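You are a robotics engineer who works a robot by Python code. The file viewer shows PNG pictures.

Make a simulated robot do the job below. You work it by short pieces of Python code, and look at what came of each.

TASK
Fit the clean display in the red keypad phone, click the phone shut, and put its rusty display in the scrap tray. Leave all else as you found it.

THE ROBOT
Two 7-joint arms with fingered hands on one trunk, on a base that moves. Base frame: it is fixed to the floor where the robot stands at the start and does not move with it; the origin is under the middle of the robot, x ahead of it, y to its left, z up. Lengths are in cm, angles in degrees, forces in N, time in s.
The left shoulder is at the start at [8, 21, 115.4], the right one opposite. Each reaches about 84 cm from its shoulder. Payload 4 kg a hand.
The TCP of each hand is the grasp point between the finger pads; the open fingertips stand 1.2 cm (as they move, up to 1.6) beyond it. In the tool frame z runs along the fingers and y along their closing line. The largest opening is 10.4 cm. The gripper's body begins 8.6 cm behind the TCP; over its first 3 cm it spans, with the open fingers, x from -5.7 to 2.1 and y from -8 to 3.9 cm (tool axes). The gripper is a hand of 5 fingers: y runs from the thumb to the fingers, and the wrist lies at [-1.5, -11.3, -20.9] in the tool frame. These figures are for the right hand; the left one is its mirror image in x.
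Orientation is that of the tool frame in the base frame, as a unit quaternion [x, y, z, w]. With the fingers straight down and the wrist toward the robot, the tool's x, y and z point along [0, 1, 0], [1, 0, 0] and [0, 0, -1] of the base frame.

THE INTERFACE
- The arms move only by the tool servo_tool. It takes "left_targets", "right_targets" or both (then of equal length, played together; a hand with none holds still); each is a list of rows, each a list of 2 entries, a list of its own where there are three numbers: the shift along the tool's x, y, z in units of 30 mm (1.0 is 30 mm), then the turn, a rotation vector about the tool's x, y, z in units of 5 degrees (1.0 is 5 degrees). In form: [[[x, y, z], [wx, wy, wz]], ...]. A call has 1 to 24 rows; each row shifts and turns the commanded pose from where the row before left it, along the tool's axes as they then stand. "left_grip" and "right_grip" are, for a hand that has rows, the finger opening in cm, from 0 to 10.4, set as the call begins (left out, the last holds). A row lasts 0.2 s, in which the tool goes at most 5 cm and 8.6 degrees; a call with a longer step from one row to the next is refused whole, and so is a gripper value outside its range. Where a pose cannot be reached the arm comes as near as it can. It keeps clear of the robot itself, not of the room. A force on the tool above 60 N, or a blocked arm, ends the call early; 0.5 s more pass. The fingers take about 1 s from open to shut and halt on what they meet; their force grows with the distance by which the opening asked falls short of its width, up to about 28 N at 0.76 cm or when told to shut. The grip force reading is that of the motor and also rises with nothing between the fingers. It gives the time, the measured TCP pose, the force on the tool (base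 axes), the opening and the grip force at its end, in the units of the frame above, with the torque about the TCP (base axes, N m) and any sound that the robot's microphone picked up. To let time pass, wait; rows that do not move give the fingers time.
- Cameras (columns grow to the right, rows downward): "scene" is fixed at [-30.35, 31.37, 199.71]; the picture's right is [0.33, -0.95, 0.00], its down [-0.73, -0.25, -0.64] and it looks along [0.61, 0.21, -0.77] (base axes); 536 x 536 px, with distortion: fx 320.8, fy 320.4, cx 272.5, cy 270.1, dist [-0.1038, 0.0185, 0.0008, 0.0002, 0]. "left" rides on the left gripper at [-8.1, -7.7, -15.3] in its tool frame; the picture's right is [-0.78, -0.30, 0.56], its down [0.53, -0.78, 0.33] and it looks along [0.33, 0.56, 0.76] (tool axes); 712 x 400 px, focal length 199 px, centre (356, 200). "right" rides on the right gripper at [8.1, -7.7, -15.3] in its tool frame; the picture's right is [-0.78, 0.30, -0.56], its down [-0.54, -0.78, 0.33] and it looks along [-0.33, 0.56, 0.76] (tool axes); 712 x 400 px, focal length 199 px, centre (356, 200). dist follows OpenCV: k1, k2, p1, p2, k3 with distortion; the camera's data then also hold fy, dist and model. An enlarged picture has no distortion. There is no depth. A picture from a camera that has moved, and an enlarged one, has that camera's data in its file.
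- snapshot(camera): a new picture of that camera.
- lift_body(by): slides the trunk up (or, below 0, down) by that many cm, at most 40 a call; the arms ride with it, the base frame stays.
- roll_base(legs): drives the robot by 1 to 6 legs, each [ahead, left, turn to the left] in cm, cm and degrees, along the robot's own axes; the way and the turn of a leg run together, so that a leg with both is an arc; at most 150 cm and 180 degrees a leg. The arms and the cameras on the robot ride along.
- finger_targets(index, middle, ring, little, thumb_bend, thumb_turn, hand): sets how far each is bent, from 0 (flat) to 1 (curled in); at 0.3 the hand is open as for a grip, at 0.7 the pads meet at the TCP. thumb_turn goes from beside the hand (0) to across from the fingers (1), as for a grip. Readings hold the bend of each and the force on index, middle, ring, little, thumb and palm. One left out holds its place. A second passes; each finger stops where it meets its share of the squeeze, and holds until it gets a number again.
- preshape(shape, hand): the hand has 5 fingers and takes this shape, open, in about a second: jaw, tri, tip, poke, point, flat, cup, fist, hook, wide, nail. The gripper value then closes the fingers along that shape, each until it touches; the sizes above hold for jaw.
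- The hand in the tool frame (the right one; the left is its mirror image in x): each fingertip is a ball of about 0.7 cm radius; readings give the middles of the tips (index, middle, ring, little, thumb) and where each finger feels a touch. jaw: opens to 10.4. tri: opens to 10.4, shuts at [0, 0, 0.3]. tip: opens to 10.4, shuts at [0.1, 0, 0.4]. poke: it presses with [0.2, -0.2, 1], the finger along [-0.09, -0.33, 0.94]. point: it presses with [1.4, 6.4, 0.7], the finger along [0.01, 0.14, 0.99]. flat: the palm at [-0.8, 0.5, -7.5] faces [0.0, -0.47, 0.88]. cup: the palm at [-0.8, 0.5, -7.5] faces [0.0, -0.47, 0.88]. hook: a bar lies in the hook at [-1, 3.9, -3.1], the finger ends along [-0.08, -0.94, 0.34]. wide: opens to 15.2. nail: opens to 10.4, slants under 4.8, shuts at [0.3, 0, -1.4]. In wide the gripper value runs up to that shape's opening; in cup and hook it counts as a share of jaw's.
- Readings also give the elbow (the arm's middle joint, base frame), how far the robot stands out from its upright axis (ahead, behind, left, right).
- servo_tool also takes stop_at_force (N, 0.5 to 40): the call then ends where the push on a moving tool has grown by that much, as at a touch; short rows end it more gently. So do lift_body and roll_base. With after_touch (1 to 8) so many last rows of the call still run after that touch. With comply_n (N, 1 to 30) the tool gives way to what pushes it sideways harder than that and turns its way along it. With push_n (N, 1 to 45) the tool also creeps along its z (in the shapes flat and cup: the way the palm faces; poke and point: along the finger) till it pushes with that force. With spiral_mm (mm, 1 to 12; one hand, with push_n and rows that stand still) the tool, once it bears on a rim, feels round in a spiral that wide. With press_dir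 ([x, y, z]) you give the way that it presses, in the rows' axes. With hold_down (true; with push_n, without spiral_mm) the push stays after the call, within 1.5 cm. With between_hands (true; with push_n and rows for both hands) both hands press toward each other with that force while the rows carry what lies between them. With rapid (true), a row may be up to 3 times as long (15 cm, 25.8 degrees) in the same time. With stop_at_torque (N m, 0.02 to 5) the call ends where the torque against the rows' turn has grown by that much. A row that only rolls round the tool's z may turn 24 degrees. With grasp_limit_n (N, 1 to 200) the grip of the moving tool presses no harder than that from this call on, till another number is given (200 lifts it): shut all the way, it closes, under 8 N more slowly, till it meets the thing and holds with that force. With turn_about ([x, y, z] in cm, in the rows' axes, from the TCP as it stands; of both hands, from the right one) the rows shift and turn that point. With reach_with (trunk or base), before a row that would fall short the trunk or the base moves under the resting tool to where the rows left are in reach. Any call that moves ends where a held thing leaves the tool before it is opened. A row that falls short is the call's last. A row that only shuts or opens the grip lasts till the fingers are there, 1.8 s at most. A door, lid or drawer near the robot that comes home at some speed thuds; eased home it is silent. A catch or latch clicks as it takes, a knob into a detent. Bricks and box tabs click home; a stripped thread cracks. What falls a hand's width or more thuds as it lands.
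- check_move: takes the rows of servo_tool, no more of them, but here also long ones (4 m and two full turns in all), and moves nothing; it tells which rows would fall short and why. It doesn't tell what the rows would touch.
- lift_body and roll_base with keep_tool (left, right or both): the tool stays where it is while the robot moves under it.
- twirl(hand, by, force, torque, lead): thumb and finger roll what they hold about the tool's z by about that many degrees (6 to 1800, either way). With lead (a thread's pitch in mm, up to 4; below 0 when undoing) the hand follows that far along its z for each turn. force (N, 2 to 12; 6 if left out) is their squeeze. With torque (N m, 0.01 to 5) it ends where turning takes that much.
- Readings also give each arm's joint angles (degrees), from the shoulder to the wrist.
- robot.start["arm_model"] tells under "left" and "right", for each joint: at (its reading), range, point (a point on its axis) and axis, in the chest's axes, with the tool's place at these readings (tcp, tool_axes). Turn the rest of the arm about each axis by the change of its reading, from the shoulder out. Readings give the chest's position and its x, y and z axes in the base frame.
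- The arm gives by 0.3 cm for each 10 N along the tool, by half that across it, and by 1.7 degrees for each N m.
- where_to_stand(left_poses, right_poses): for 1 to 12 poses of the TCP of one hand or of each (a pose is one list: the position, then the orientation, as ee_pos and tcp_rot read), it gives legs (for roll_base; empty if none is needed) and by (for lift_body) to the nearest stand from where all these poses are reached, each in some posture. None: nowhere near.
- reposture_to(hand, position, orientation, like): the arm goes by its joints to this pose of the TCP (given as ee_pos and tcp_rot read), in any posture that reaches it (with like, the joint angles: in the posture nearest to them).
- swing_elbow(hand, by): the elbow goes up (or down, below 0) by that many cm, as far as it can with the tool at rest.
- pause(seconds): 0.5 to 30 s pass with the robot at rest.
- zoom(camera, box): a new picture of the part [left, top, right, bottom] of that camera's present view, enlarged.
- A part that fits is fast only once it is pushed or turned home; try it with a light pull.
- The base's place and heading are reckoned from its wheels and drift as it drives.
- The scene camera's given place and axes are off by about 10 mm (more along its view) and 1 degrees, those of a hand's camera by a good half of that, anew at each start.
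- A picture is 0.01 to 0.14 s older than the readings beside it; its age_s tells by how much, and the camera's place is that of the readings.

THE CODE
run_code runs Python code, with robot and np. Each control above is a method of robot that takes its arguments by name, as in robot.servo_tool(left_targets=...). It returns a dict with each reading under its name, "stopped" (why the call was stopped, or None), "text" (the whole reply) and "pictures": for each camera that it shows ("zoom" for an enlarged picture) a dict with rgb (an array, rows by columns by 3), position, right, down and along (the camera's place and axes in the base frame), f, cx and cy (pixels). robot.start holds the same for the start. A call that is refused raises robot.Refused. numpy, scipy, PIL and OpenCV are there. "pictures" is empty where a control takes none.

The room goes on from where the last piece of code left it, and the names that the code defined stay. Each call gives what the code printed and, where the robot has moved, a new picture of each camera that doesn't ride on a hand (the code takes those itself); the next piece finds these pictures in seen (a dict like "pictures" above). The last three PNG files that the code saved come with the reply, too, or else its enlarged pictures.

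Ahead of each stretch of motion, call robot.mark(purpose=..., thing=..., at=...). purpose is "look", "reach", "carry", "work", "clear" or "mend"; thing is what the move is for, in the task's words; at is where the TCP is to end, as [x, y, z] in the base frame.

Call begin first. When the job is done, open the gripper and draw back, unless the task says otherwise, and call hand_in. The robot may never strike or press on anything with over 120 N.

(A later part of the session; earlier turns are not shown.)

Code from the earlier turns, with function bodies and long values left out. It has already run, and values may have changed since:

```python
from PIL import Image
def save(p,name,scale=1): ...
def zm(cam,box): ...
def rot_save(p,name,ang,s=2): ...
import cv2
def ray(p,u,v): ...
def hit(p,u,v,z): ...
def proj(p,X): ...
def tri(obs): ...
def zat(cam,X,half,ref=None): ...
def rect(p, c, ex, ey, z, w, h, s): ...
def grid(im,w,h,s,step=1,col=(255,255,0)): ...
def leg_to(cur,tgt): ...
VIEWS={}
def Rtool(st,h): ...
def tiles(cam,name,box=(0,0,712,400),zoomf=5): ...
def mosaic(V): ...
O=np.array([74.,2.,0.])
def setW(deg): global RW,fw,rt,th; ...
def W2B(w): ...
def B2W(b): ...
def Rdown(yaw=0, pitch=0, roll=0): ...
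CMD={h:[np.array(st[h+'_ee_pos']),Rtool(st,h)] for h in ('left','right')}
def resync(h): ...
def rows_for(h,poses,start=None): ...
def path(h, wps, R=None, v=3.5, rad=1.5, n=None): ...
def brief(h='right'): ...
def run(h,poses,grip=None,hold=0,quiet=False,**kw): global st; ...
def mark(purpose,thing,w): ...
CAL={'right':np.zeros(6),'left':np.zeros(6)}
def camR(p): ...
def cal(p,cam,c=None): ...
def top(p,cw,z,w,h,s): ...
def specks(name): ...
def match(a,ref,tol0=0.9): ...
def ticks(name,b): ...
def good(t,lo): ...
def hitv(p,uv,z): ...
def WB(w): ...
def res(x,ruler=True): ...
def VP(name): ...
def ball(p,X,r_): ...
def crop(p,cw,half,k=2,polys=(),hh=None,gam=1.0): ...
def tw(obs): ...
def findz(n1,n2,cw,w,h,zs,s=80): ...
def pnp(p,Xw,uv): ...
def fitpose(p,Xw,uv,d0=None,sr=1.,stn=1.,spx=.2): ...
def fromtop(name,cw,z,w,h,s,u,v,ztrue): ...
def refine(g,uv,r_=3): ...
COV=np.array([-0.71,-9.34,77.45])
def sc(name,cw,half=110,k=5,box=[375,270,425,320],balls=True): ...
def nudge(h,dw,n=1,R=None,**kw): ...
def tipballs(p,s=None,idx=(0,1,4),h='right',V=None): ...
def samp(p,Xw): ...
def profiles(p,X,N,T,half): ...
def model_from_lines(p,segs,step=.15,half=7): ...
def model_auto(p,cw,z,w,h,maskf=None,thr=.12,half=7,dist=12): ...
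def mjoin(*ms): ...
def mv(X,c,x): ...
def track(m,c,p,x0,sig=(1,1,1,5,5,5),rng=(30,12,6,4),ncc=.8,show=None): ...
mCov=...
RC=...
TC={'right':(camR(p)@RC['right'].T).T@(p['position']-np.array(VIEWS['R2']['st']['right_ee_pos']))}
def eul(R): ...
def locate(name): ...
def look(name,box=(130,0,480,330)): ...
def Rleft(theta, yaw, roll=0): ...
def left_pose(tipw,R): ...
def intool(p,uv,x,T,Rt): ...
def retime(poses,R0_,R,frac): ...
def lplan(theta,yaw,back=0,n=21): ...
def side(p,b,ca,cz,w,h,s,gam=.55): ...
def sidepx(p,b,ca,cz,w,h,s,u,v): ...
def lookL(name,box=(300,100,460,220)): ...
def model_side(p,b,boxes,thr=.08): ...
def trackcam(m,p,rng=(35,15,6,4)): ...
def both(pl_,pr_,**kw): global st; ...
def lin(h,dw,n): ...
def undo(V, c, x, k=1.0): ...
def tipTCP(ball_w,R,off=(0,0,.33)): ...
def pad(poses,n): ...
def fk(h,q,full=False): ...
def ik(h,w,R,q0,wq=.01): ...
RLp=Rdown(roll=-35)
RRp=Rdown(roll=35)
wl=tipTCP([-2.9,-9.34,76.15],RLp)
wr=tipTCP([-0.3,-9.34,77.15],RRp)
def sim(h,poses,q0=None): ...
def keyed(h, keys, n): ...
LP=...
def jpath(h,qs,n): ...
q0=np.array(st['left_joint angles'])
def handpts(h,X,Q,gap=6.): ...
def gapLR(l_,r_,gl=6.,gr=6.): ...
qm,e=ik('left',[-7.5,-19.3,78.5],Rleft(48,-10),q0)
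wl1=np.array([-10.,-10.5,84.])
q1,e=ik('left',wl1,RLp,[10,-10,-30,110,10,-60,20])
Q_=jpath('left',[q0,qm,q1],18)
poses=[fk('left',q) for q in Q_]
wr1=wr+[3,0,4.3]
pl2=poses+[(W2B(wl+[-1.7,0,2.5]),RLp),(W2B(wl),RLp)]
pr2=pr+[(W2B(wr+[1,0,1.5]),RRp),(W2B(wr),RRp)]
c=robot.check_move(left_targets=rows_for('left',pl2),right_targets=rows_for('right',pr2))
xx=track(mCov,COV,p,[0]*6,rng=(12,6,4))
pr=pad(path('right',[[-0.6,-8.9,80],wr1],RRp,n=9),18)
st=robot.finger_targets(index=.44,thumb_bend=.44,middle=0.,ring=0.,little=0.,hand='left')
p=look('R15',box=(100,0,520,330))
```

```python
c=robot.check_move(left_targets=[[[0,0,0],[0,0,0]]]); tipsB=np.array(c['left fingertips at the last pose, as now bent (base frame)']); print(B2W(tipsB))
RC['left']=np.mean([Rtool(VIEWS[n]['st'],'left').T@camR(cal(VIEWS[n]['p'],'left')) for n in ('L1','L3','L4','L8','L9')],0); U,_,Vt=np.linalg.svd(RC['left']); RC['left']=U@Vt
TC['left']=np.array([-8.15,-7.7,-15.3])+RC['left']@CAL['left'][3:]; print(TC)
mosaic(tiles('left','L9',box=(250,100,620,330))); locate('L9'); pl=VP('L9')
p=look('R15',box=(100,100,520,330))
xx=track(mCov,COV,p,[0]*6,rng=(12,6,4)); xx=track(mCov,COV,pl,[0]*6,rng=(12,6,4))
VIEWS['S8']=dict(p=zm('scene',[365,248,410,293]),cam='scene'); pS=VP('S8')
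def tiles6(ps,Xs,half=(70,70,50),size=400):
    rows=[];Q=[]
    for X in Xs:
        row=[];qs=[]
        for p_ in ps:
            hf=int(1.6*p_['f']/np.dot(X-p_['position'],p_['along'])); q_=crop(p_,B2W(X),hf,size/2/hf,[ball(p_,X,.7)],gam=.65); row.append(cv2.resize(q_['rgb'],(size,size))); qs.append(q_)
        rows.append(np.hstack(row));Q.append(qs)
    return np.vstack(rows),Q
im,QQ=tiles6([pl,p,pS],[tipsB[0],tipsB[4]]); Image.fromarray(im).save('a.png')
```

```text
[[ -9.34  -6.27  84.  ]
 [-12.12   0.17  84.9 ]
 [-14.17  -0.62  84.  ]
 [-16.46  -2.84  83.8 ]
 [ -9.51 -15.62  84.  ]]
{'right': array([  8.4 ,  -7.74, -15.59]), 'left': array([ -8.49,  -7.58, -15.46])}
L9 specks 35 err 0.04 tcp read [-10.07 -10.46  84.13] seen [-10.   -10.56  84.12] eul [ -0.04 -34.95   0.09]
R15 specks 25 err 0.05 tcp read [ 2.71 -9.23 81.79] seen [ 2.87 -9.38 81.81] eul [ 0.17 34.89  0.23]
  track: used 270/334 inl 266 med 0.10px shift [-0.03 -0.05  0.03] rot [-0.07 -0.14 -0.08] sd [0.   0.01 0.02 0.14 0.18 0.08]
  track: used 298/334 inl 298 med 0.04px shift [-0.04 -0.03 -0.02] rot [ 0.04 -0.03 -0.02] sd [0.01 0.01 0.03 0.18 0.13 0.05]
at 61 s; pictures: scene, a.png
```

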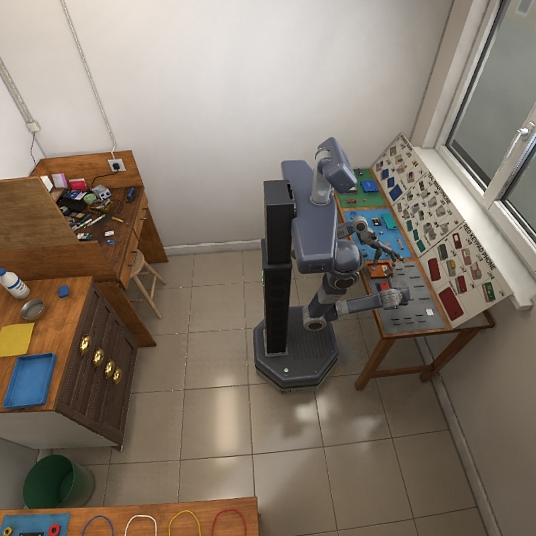

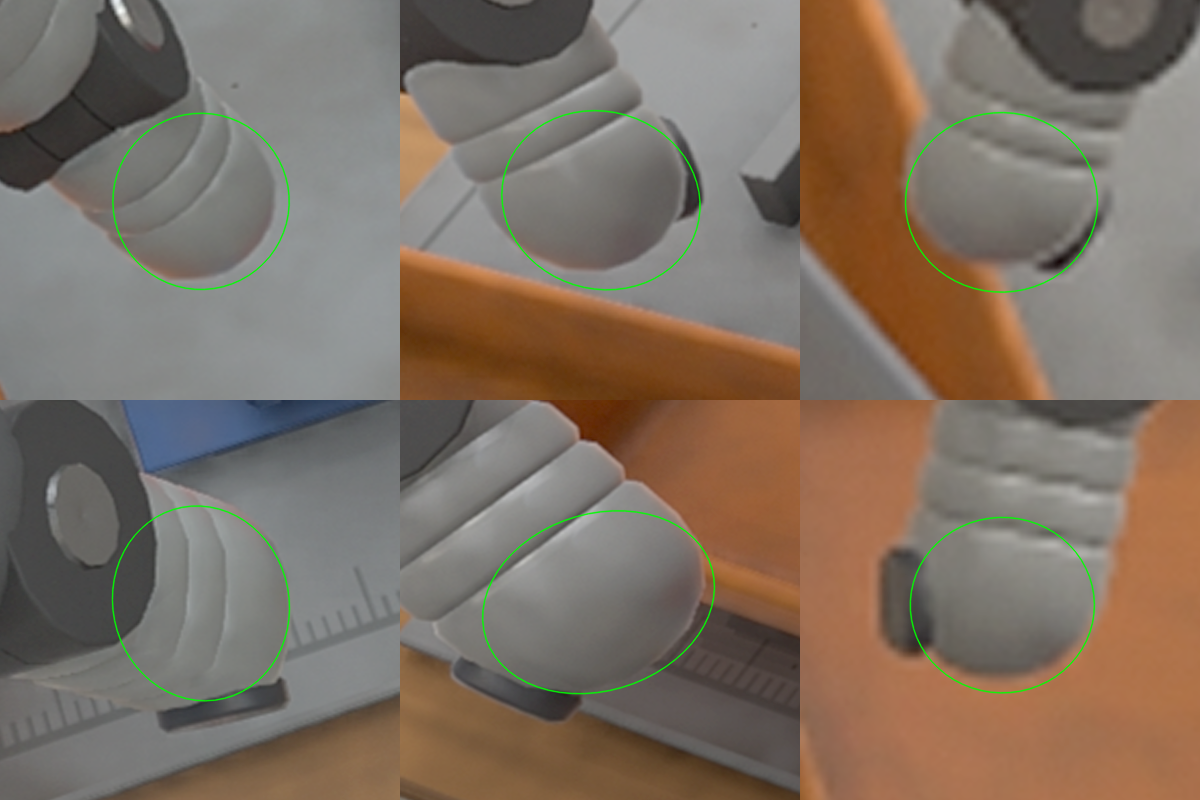

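```python
ci,r1=tri([(QQ[0][0],187,190),(QQ[0][1],184,182),(QQ[0][2],203,173)]); ct,r2=tri([(QQ[1][0],197,191),(QQ[1][1],192,198),(QQ[1][2],202,187)])
print(B2W(ci),r1,B2W(ct),r2)
zt,cc=findz('R1','R2',(-11.3,-2.8),1.6,1.6,np.arange(75.5,77.5,.02)); print('tray top',zt,cc)
a=grid(top(VP('R1'),(-14,-8),zt,14,16,45),14,16,45); b=grid(top(VP('R2'),(-14,-8),zt,14,16,45),14,16,45)
Image.fromarray(np.hstack([a,b])).save('a.png')
save(crop(VP('R15'),[-14,-4,85],330,1.8,[ball(VP('R15'),X,.7) for X in tipsB],hh=230,gam=.7),'b.png')
```

```text
[-9.45 -6.27 84.19] [0.   0.02 0.03] [ -9.54 -15.61  84.12] [0.05 0.05 0.05]
tray top 76.45999999999981 0.743495808745176
at 61 s; pictures: a.png, b.png
```

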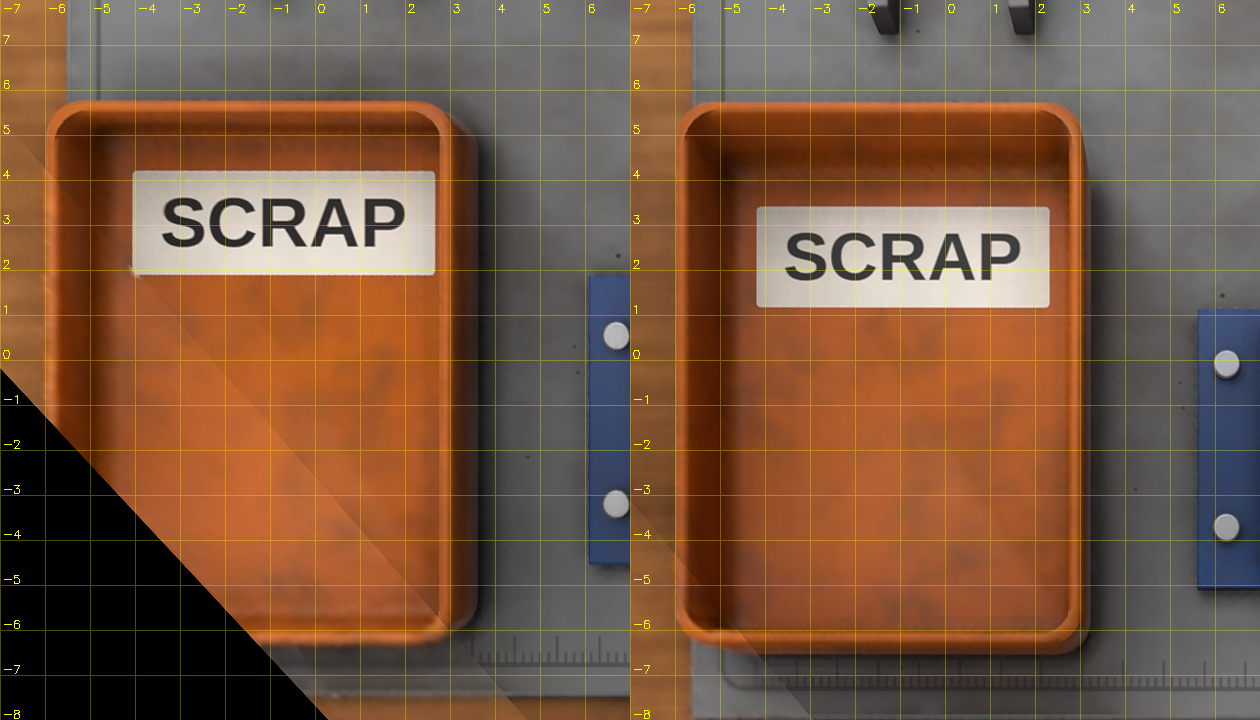

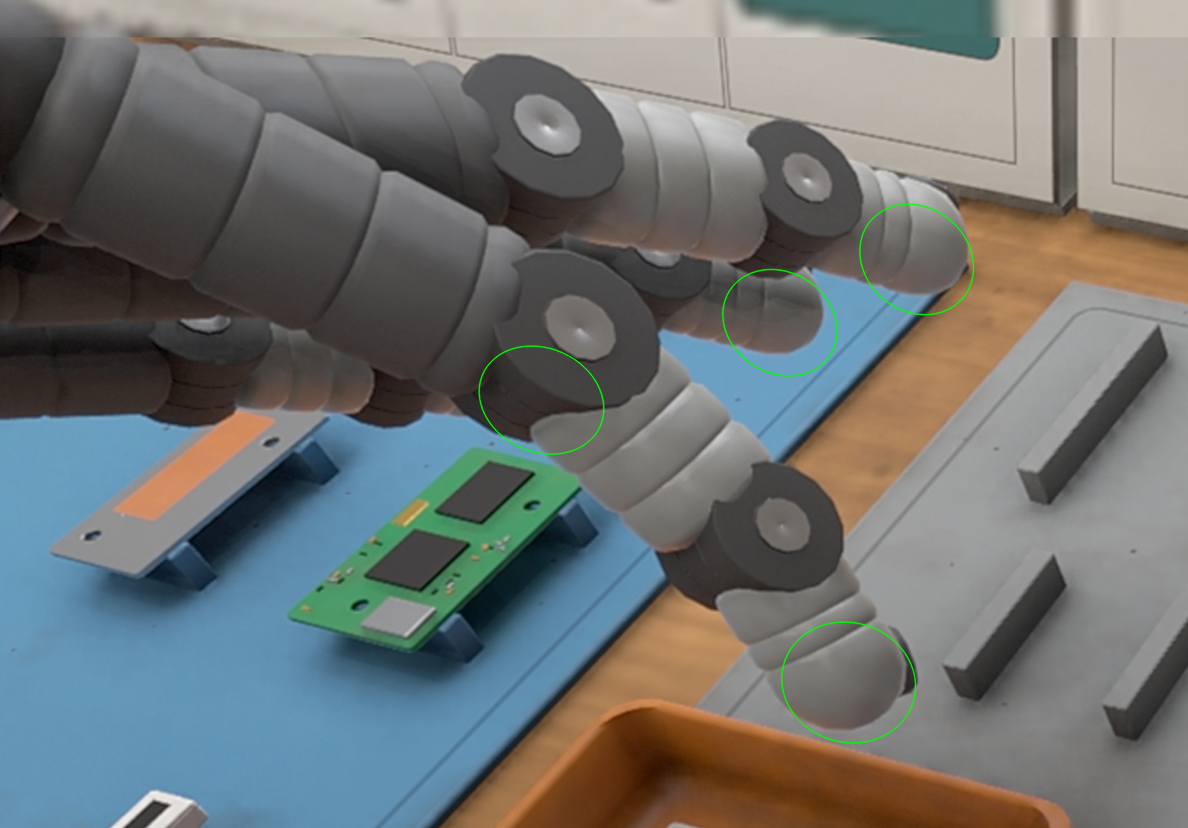

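```python
wlF=B2W(CMD['left'][0])+[7.2,1.56,-8.0]; wrF=tipTCP([0.45,-9.25,77.15],RRp)+[0.02,0,-.05]
A,ra=handpts('left',W2B(wlF),RLp);B,rb=handpts('right',W2B(wrF),RRp); D=np.linalg.norm(A[:,None]-B[None],axis=2)-ra[:,None]-rb[None]; print(D.min(),D[54:,54:].min(),wlF,wrF)
mark('reach','front shell and back cover of the red keypad phone',wlF)
pl_=path('left',[wlF+[-2.2,-.2,4.6],wlF+[-.9,0,1.8]],rad=3,n=6); pr_=path('right',[wrF+[.9,0,1.6]],n=6)
both(pl_,pr_,right_grip=6.3)
both(path('left',[wlF],n=4),path('right',[wrF],n=4),stop_at_force=5)
def lookl(name,box=(230,60,582,330)):
    mosaic(tiles('left',name,box=box)); locate(name); return VP(name)
pl=lookl('L10'); p=look('R16')
save(crop(p,[-1,-9.4,77],400,1.5,tipballs(p,h='left',idx=(0,4))+tipballs(p,idx=(0,4)),hh=330,gam=.7),'a.png')
save(crop(pl,[-1,-9.4,77],400,1.5,tipballs(pl,h='left',idx=(0,4))+tipballs(pl,idx=(0,4)),hh=330,gam=.7),'b.png')
save(zm('scene',[362,255,447,340]),'c.png',1.5)
```

```text
1.325678980559492 3.238221961085859 [-2.8  -8.94 76.  ] [ 0.66 -9.25 77.37]
left t 63.1 W [-3.64 -8.75 77.74] cmd [-3.7  -8.94 77.8 ] pitch/roll/yaw [ -0.07 -34.85   0.01] F_W [ 0.13  0.27 -0.2 ] T_W [-0.   -0.01 -0.03] gap 7.82 gf 0.0 ff [0.0, 0.1, 0.1, 0.1, 0.0, 0.1] stopped None
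  tips [[-0.59, 4.14, 0.41], [1.15, 10.67, -1.96], [3.29, 9.83, -2.49], [5.28, 7.57, -3.64], [-0.45, -5.21, 0.39]] joints [35.3, -9.4, -55.2, 107.4, 9.6, -55.7, 26.3]
  > left joints allow a turn about the tool's z of: [220.0, -120.0]
  > right joints allow a turn about the tool's z of: [80.0, -200.0]
right t 63.1 W [ 1.4  -9.4  78.83] cmd [ 1.56 -9.25 78.97] pitch/roll/yaw [ 0.05 34.96  0.23] F_W [-0.05  0.58  0.  ] T_W [ 0.04  0.02 -0.03] gap 6.32 gf 0.0 ff [0.0, 0.1, 0.0, 0.0, 0.0, 0.0] stopped None
  tips [[0.05, 3.84, 0.4], [-0.88, -0.33, -4.71], [-2.49, -0.71, -5.45], [-3.56, -0.79, -6.19], [0.02, -3.95, 0.27]] joints [0.3, -10.8, 0.4, 113.9, 31.3, -64.4, 7.2]
  > left joints allow a turn about the tool's z of: [220.0, -120.0]
  > right joints allow a turn about the tool's z of: [80.0, -200.0]
left t 64.4 W [-2.62 -8.75 76.03] cmd [-2.8  -8.94 76.  ] pitch/roll/yaw [ -0.11 -34.84   0.14] F_W [ 0.23 -0.44 -0.1 ] T_W [ 0.01 -0.   -0.03] gap 7.82 gf 0.0 ff [0.0, 0.0, 0.1, 0.0, 0.0, 0.1] stopped None
  tips [[-0.59, 4.14, 0.41], [1.15, 10.67, -1.96], [3.29, 9.83, -2.49], [5.28, 7.57, -3.64], [-0.45, -5.21, 0.39]] joints [34.7, -10.2, -55.6, 104.0, 8.7, -51.5, 26.5]
  > left joints allow a turn about the tool's z of: [210.0, -20.0]
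  > right joints allow a turn about the tool's z of: [80.0, -200.0]
right t 64.4 W [ 0.58 -9.21 77.28] cmd [ 0.66 -9.25 77.37] pitch/roll/yaw [ 0.05 34.96  0.23] F_W [0.48 0.77 0.3 ] T_W [-0.01  0.03  0.  ] gap 6.32 gf 0.2 ff [0.1, 0.1, 0.0, 0.0, 0.1, 0.0] stopped None
  tips [[0.05, 3.84, 0.4], [-0.88, -0.33, -4.71], [-2.49, -0.71, -5.45], [-3.56, -0.79, -6.19], [0.02, -3.95, 0.27]] joints [-0.5, -11.4, -1.0, 111.2, 30.6, -60.5, 7.3]
  > left joints allow a turn about the tool's z of: [210.0, -20.0]
  > right joints allow a turn about the tool's z of: [80.0, -200.0]
L10 specks 20 err 0.04 tcp read [-2.62 -8.75 76.03] seen [-2.5  -8.89 75.96] eul [ -0.01 -34.95   0.08]
R16 specks 16 err 0.04 tcp read [ 0.58 -9.21 77.28] seen [ 0.59 -9.19 77.27] eul [ 0.18 34.91  0.27]
at 64 s; pictures: scene, a.png, b.png, c.png
```

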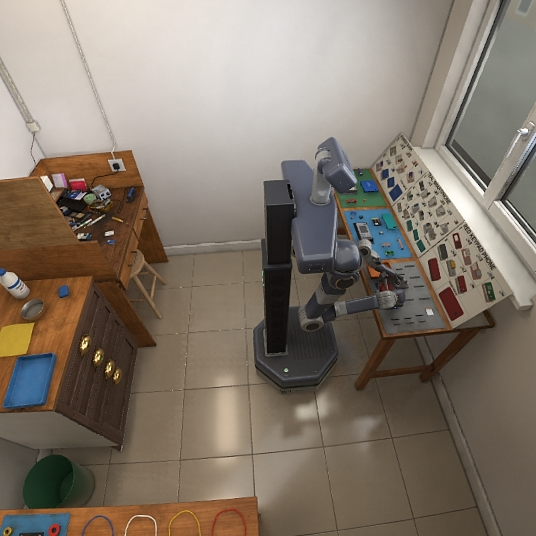

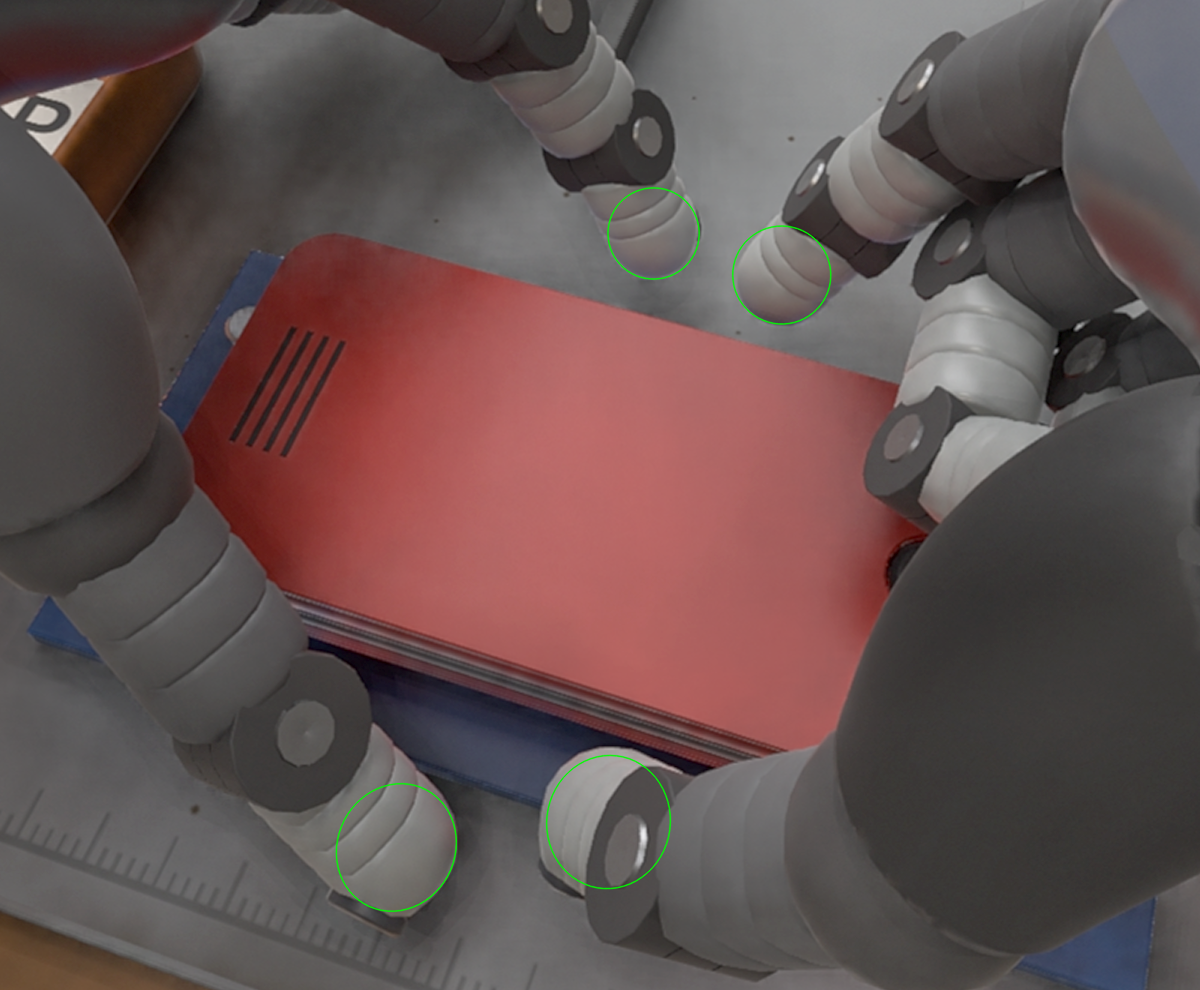

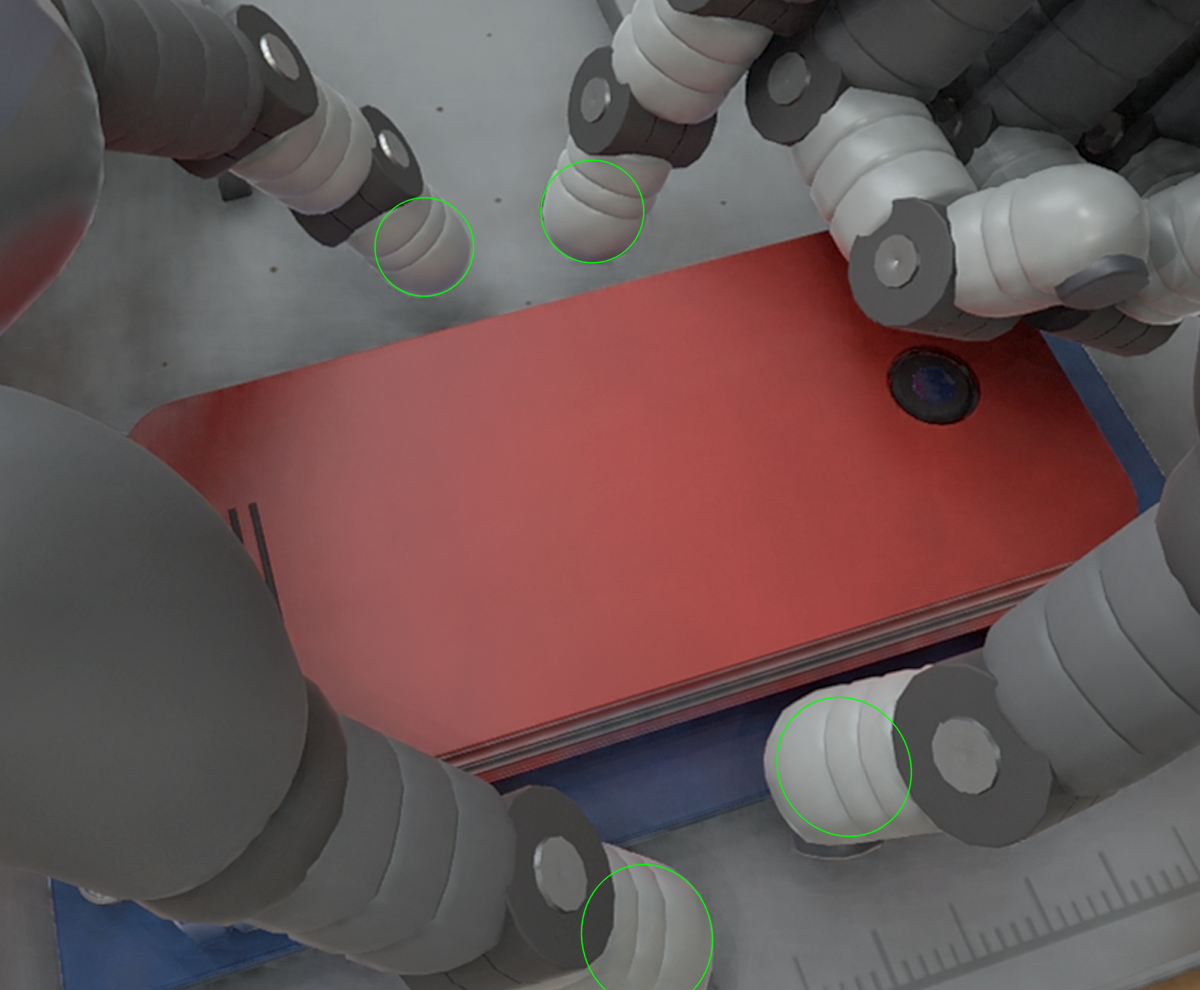

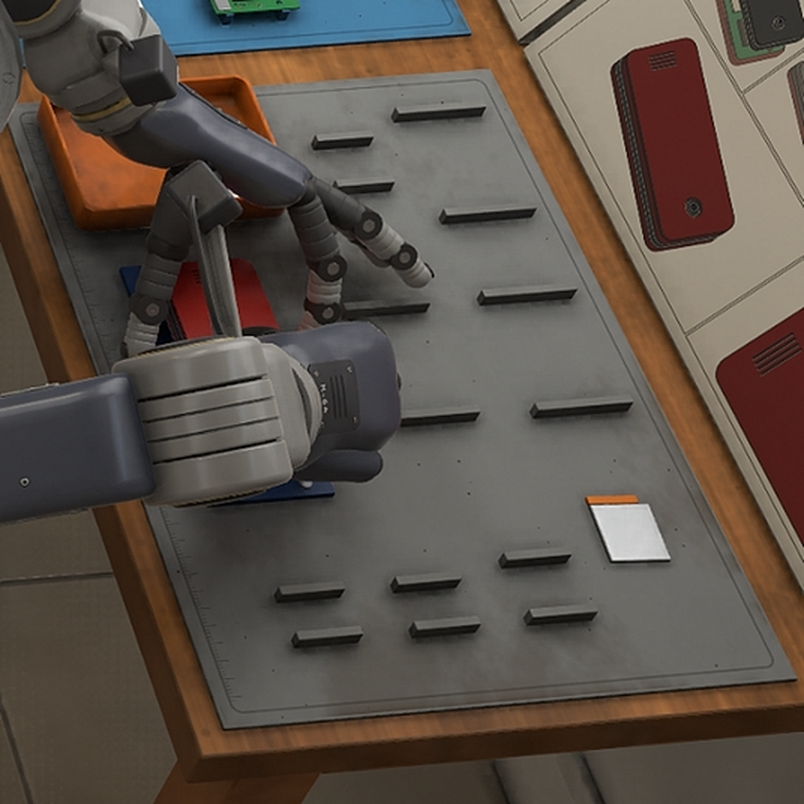

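```python
qa=crop(p,[-1,-9.4,77],400,1.5,hh=330); qb=crop(pl,[-1,-9.4,77],400,1.5,hh=330)
TT={}
for k,(u1,u2) in dict(Li=((652,231),(425,245)),Lt=((394,847),(641,927)),Ri=((783,274),(593,210)),Rt=((608,820),(840,764))).items():
    TT[k],r_=tw([(qa,*u1),(qb,*u2)]); print(k,TT[k],r_)
for h in ('left','right'):
    V=VIEWS['L10' if h=='left' else 'R16']
    print(h,[B2W(W2B(V['tcp'])+V['R']@np.array(st[h+'_fingertips'][i])) for i in (0,4)])
```

```text
Li [-1.91 -4.67 76.15] [0.01 0.01]
Lt [ -2.05 -13.92  75.96] [0.05 0.05]
Ri [ 0.32 -5.36 76.98] [0. 0.]
Rt [  0.41 -13.14  77.02] [0.01 0.01]
left [array([-1.78, -4.75, 75.96]), array([ -1.9 , -14.1 ,  75.89])]
right [array([ 0.3 , -5.35, 76.98]), array([  0.43, -13.14,  77.05])]
at 64 s; pictures: none, as the robot has not moved
```

```python
mark('work','front shell of the red keypad phone',wlF+[-.2,0,.12])
both(lin('left',[-.2,0,.12],1),lin('right',[0,0,.2],1))
st=robot.finger_targets(index=.72,thumb_bend=.72,hand='left'); brief('left'); print(st['left_bend'])
if min(st['left_finger forces'][0],st['left_finger forces'][4])<5:
    st=robot.pause(seconds=1.0); brief('left')
pl=lookl('L11'); p=look('R17')
xx=track(mCov,COV,p,[0]*6,rng=(12,6,4))
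save(crop(p,[-1,-9.4,77],330,1.7,tipballs(p,h='left',idx=(0,4))+tipballs(p,idx=(0,4)),hh=300,gam=.7),'a.png')
save(crop(pl,[-1,-9.4,77],330,1.7,tipballs(pl,h='left',idx=(0,4))+tipballs(pl,idx=(0,4)),hh=300,gam=.7),'b.png')
```

```text
left t 65.1 W [-2.93 -8.81 76.01] cmd [-3.   -8.94 76.12] pitch/roll/yaw [ -0.11 -34.84   0.14] F_W [ 0.01 -0.67  0.  ] T_W [-0.01  0.03  0.  ] gap 7.82 gf 0.1 ff [0.0, 0.0, 0.0, 0.0, 0.1, 0.0] stopped None
  tips [[-0.59, 4.14, 0.41], [1.15, 10.67, -1.96], [3.29, 9.83, -2.49], [5.28, 7.57, -3.64], [-0.45, -5.21, 0.39]] joints [34.7, -10.5, -54.7, 104.4, 9.3, -51.9, 25.5]
  > left joints allow a turn about the tool's z of: [210.0, -20.0]
  > right joints allow a turn about the tool's z of: [80.0, -200.0]
right t 65.1 W [ 0.6  -9.3  77.56] cmd [ 0.66 -9.25 77.57] pitch/roll/yaw [ 0.05 34.96  0.23] F_W [ 0.12  0.72 -0.3 ] T_W [ 0.   -0.04 -0.03] gap 6.32 gf 0.0 ff [0.0, 0.0, 0.0, 0.1, 0.1, 0.0] stopped None
  tips [[0.05, 3.84, 0.4], [-0.88, -0.33, -4.71], [-2.49, -0.71, -5.45], [-3.56, -0.79, -6.19], [0.02, -3.95, 0.27]] joints [-0.5, -11.4, -1.0, 111.6, 30.4, -60.8, 7.6]
  > left joints allow a turn about the tool's z of: [210.0, -20.0]
  > right joints allow a turn about the tool's z of: [80.0, -200.0]
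left t 66.4 W [-2.79 -9.29 76.14] cmd [-3.   -8.94 76.12] pitch/roll/yaw [ -0.27 -35.07   0.45] F_W [ 1.38 -8.66  3.5 ] T_W [0.07 0.05 0.33] gap 4.54 gf 13.3 ff [8.6, 0.0, 0.1, 0.0, 17.5, 0.0] stopped None
  tips [[-0.71, 2.85, 0.75], [1.15, 10.67, -1.96], [3.29, 9.83, -2.49], [5.28, 7.57, -3.64], [-0.03, -3.24, 0.68]] joints [34.6, -11.1, -54.9, 104.7, 8.7, -52.0, 25.9]
  > left_mean force: [-2.15, 4.97, 1.51]
  > left_touch: [[-0.76, 2.36, 0.48], -, -, -, [-0.11, -2.53, -1.59]]
  > heard: pop, pop
[0.52, 0.0, 0.0, 0.0, 0.09, 1.0]
L11 specks 19 err 0.05 tcp read [-2.79 -9.29 76.14] seen [-2.6  -9.32 76.15] eul [ -0.36 -35.1    0.43]
R17 specks 18 err 0.04 tcp read [ 0.67 -9.29 77.43] seen [ 0.61 -9.35 77.51] eul [ 0.29 34.92  0.29]
  track: used 173/334 inl 169 med 0.09px shift [0.01 0.13 0.09] rot [-2.04 -0.4  -0.91] sd [0.   0.01 0.02 0.21 0.19 0.11]
at 66 s; pictures: scene, a.png, b.png
```

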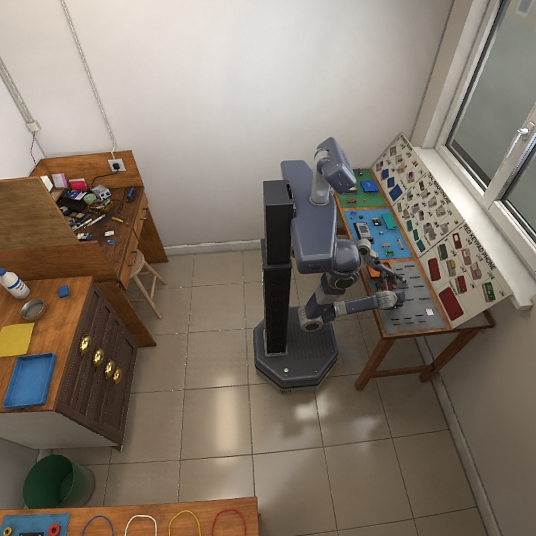

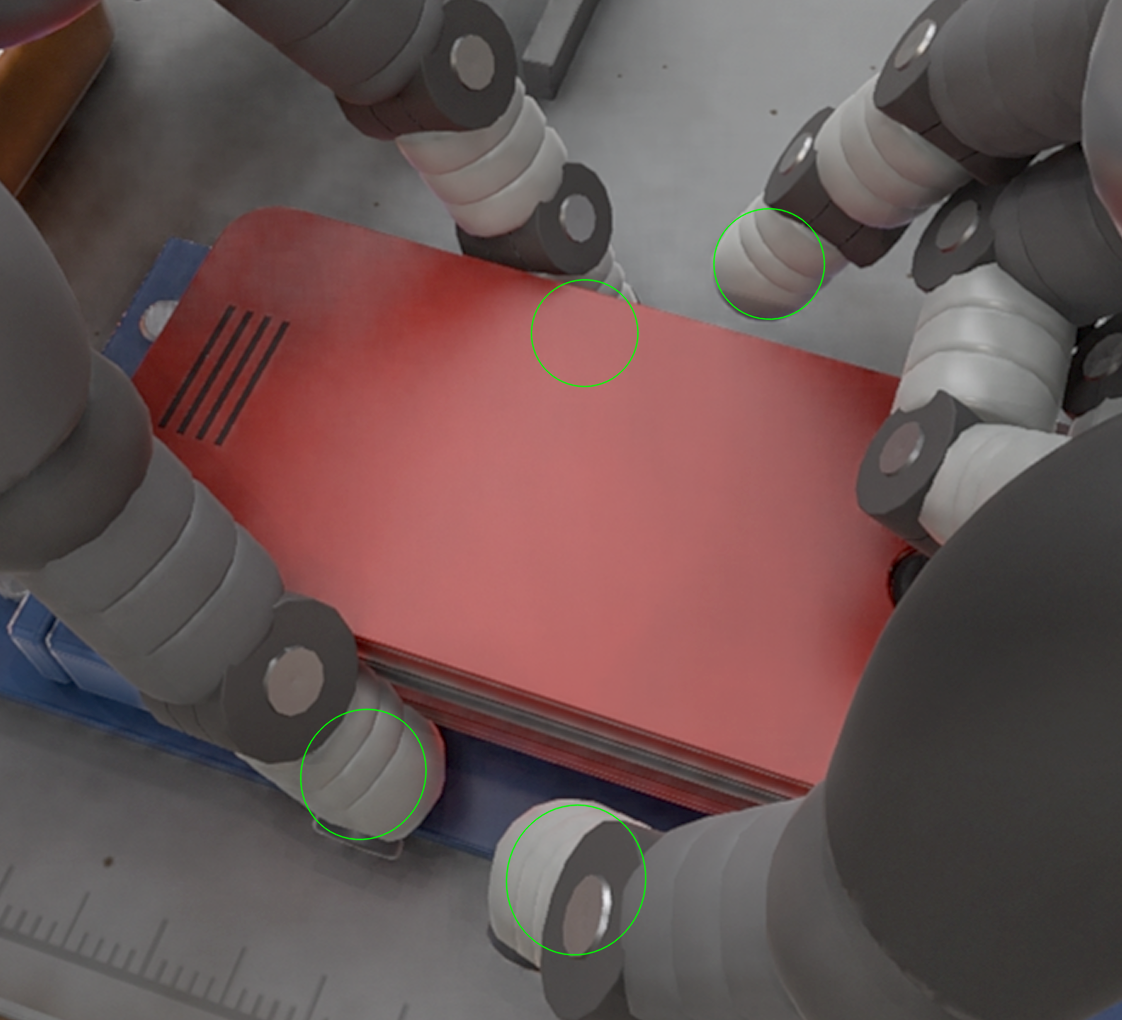

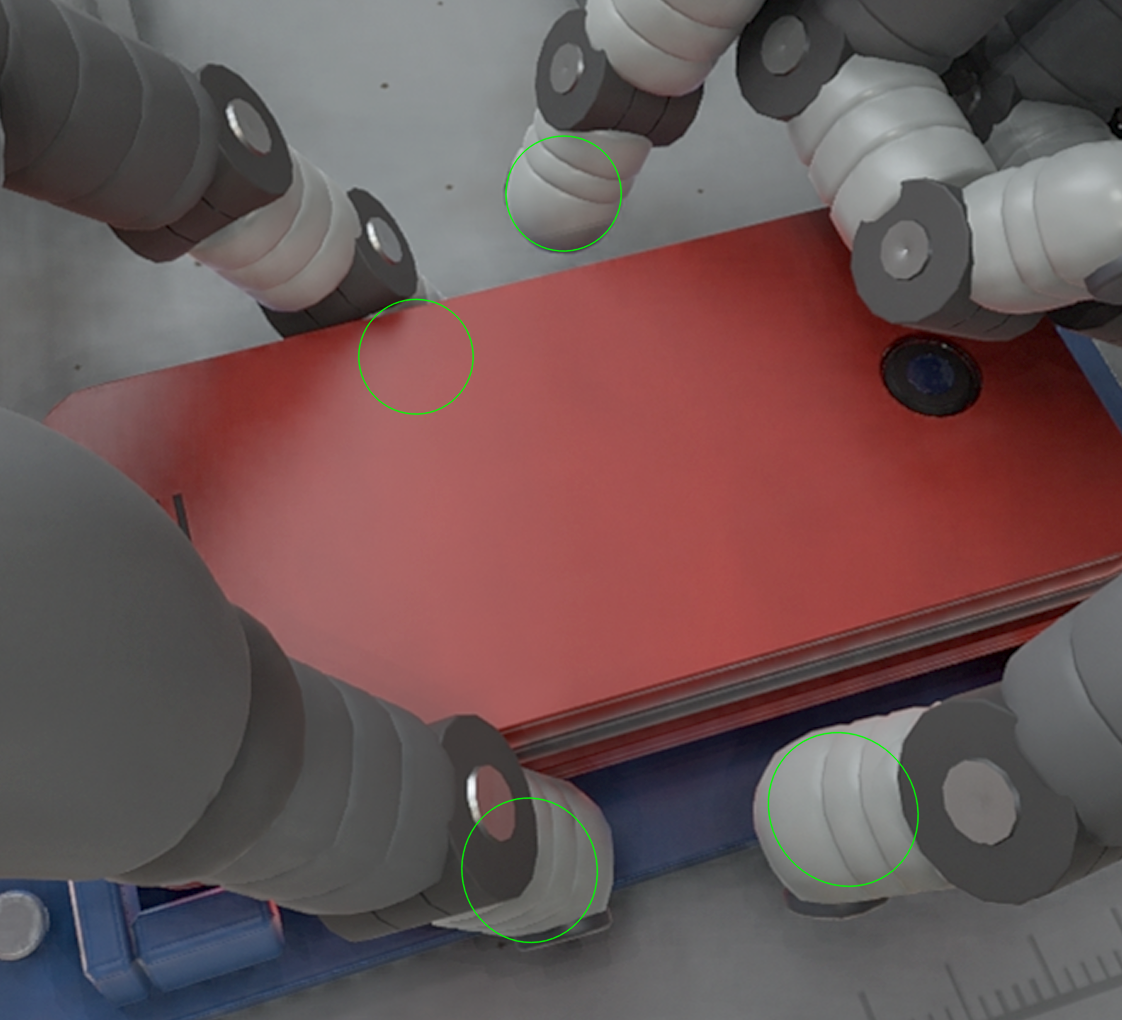

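```python
a=side(pl,-11.8,1.5,76.7,8,3.6,170,gam=.6); b=side(VP('L10'),-11.86,1.5,76.7,8,3.6,170,gam=.6)
Image.fromarray(np.vstack([a,b])).save('a.png')
xl=track(mCov,COV,pl,xx,rng=(12,6,4))
save(crop(pl,[3.5,-10,77],200,2.6,hh=200,gam=.6),'b.png')
```

```text
track: used 125/334 inl 121 med 0.23px shift [0.01 0.15 0.08] rot [-2.36  0.03 -0.6 ] sd [0.01 0.01 0.02 0.13 0.35 0.21]
at 66 s; pictures: a.png, b.png
```

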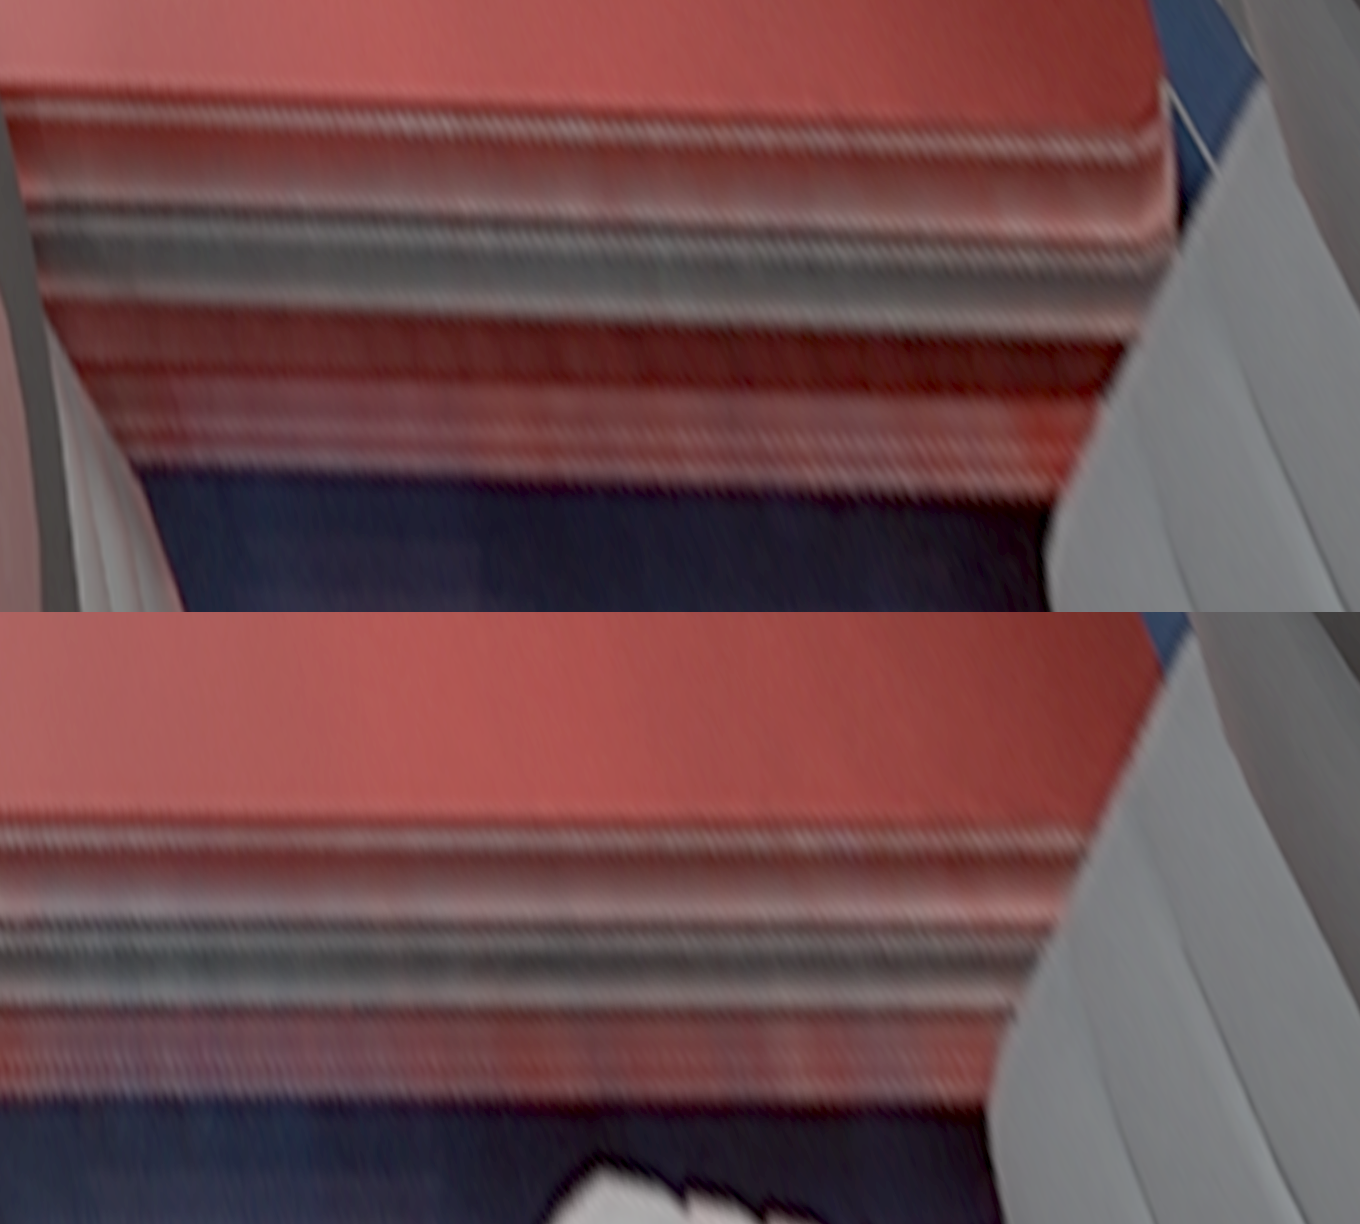

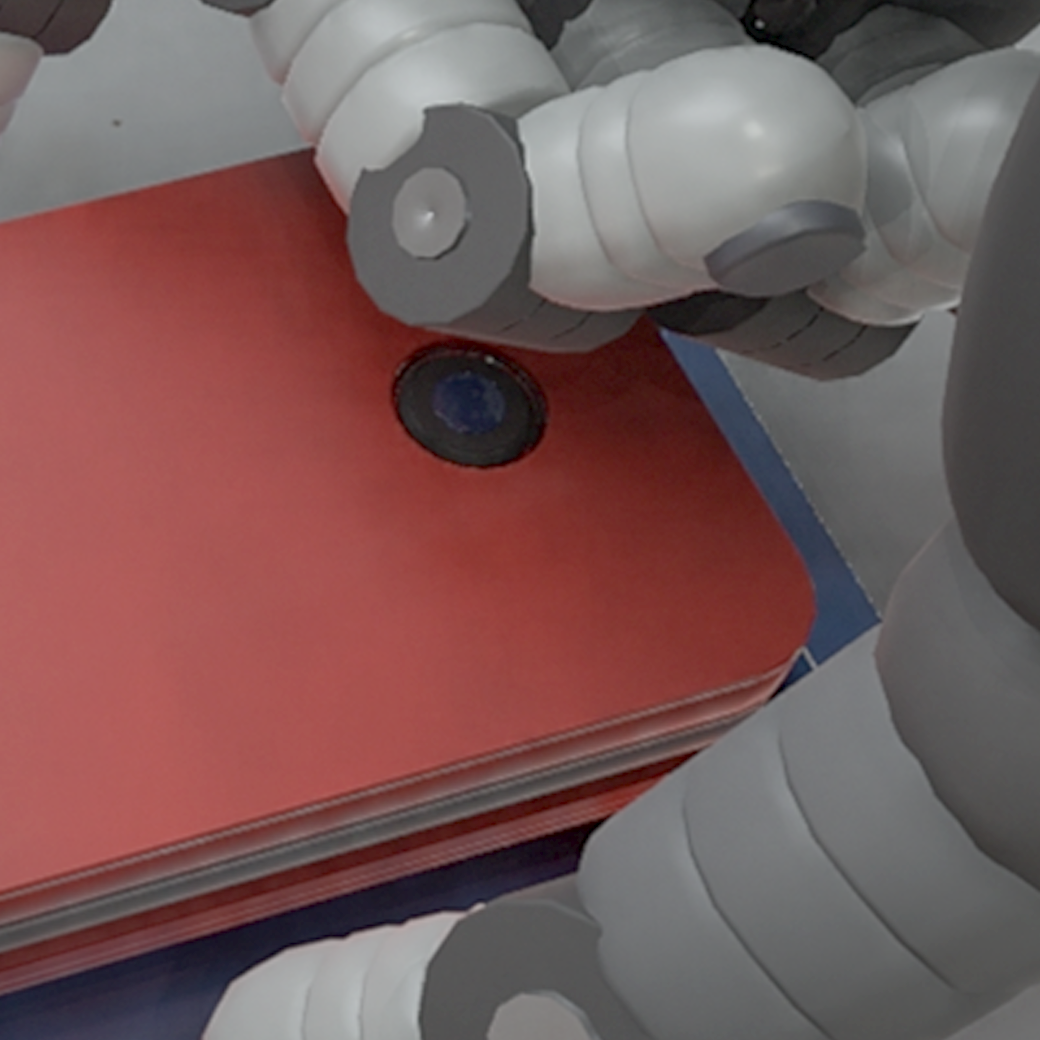

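```python
mark('clear','front shell of the red keypad phone',B2W(CMD['left'][0]))
st=robot.finger_targets(index=.42,thumb_bend=.42,hand='left'); brief('left'); print(st['left_bend'])
p=look('R18'); xx=track(mCov,COV,p,[0,0.03,0.03,-.5,0,-.3],rng=(15,8,4))
pl=lookl('L12')
Image.fromarray(side(pl,-11.86,1.5,76.7,8,3.6,130,gam=.6)).save('a.png')
save(crop(p,[-1,-9.4,77],330,1.5,hh=300,gam=.7),'b.png')
```

```text
left t 67.8 W [-2.9  -8.85 76.05] cmd [-3.   -8.94 76.12] pitch/roll/yaw [ -0.23 -34.93   0.06] F_W [-0.35 -0.27  0.4 ] T_W [ 0.02 -0.01  0.  ] gap 8.04 gf 0.0 ff [0.0, 0.0, 0.0, 0.1, 0.0, 0.1] stopped None
  tips [[-0.64, 4.26, 0.43], [1.15, 10.67, -1.96], [3.29, 9.83, -2.49], [5.28, 7.57, -3.64], [1.23, -4.99, 0.26]] joints [34.7, -10.2, -54.9, 104.3, 9.4, -52.2, 25.8]
  > left_mean force: [-0.87, 1.59, 0.41]
[0.42, 0.0, 0.0, 0.0, 0.33, 1.0]
R18 specks 16 err 0.05 tcp read [ 0.46 -9.31 77.48] seen [ 0.6  -9.22 77.47] eul [ 0.19 34.91  0.24]
  track: used 179/334 inl 173 med 0.07px shift [-0.12  0.1  -0.02] rot [ 0.14 -0.22 -0.45] sd [0.01 0.01 0.02 0.13 0.18 0.1 ]
L12 specks 19 err 0.03 tcp read [-2.9  -8.85 76.05] seen [-2.79 -8.89 76.06] eul [ -0.28 -35.04   0.21]
at 68 s; pictures: scene, a.png, b.png
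```

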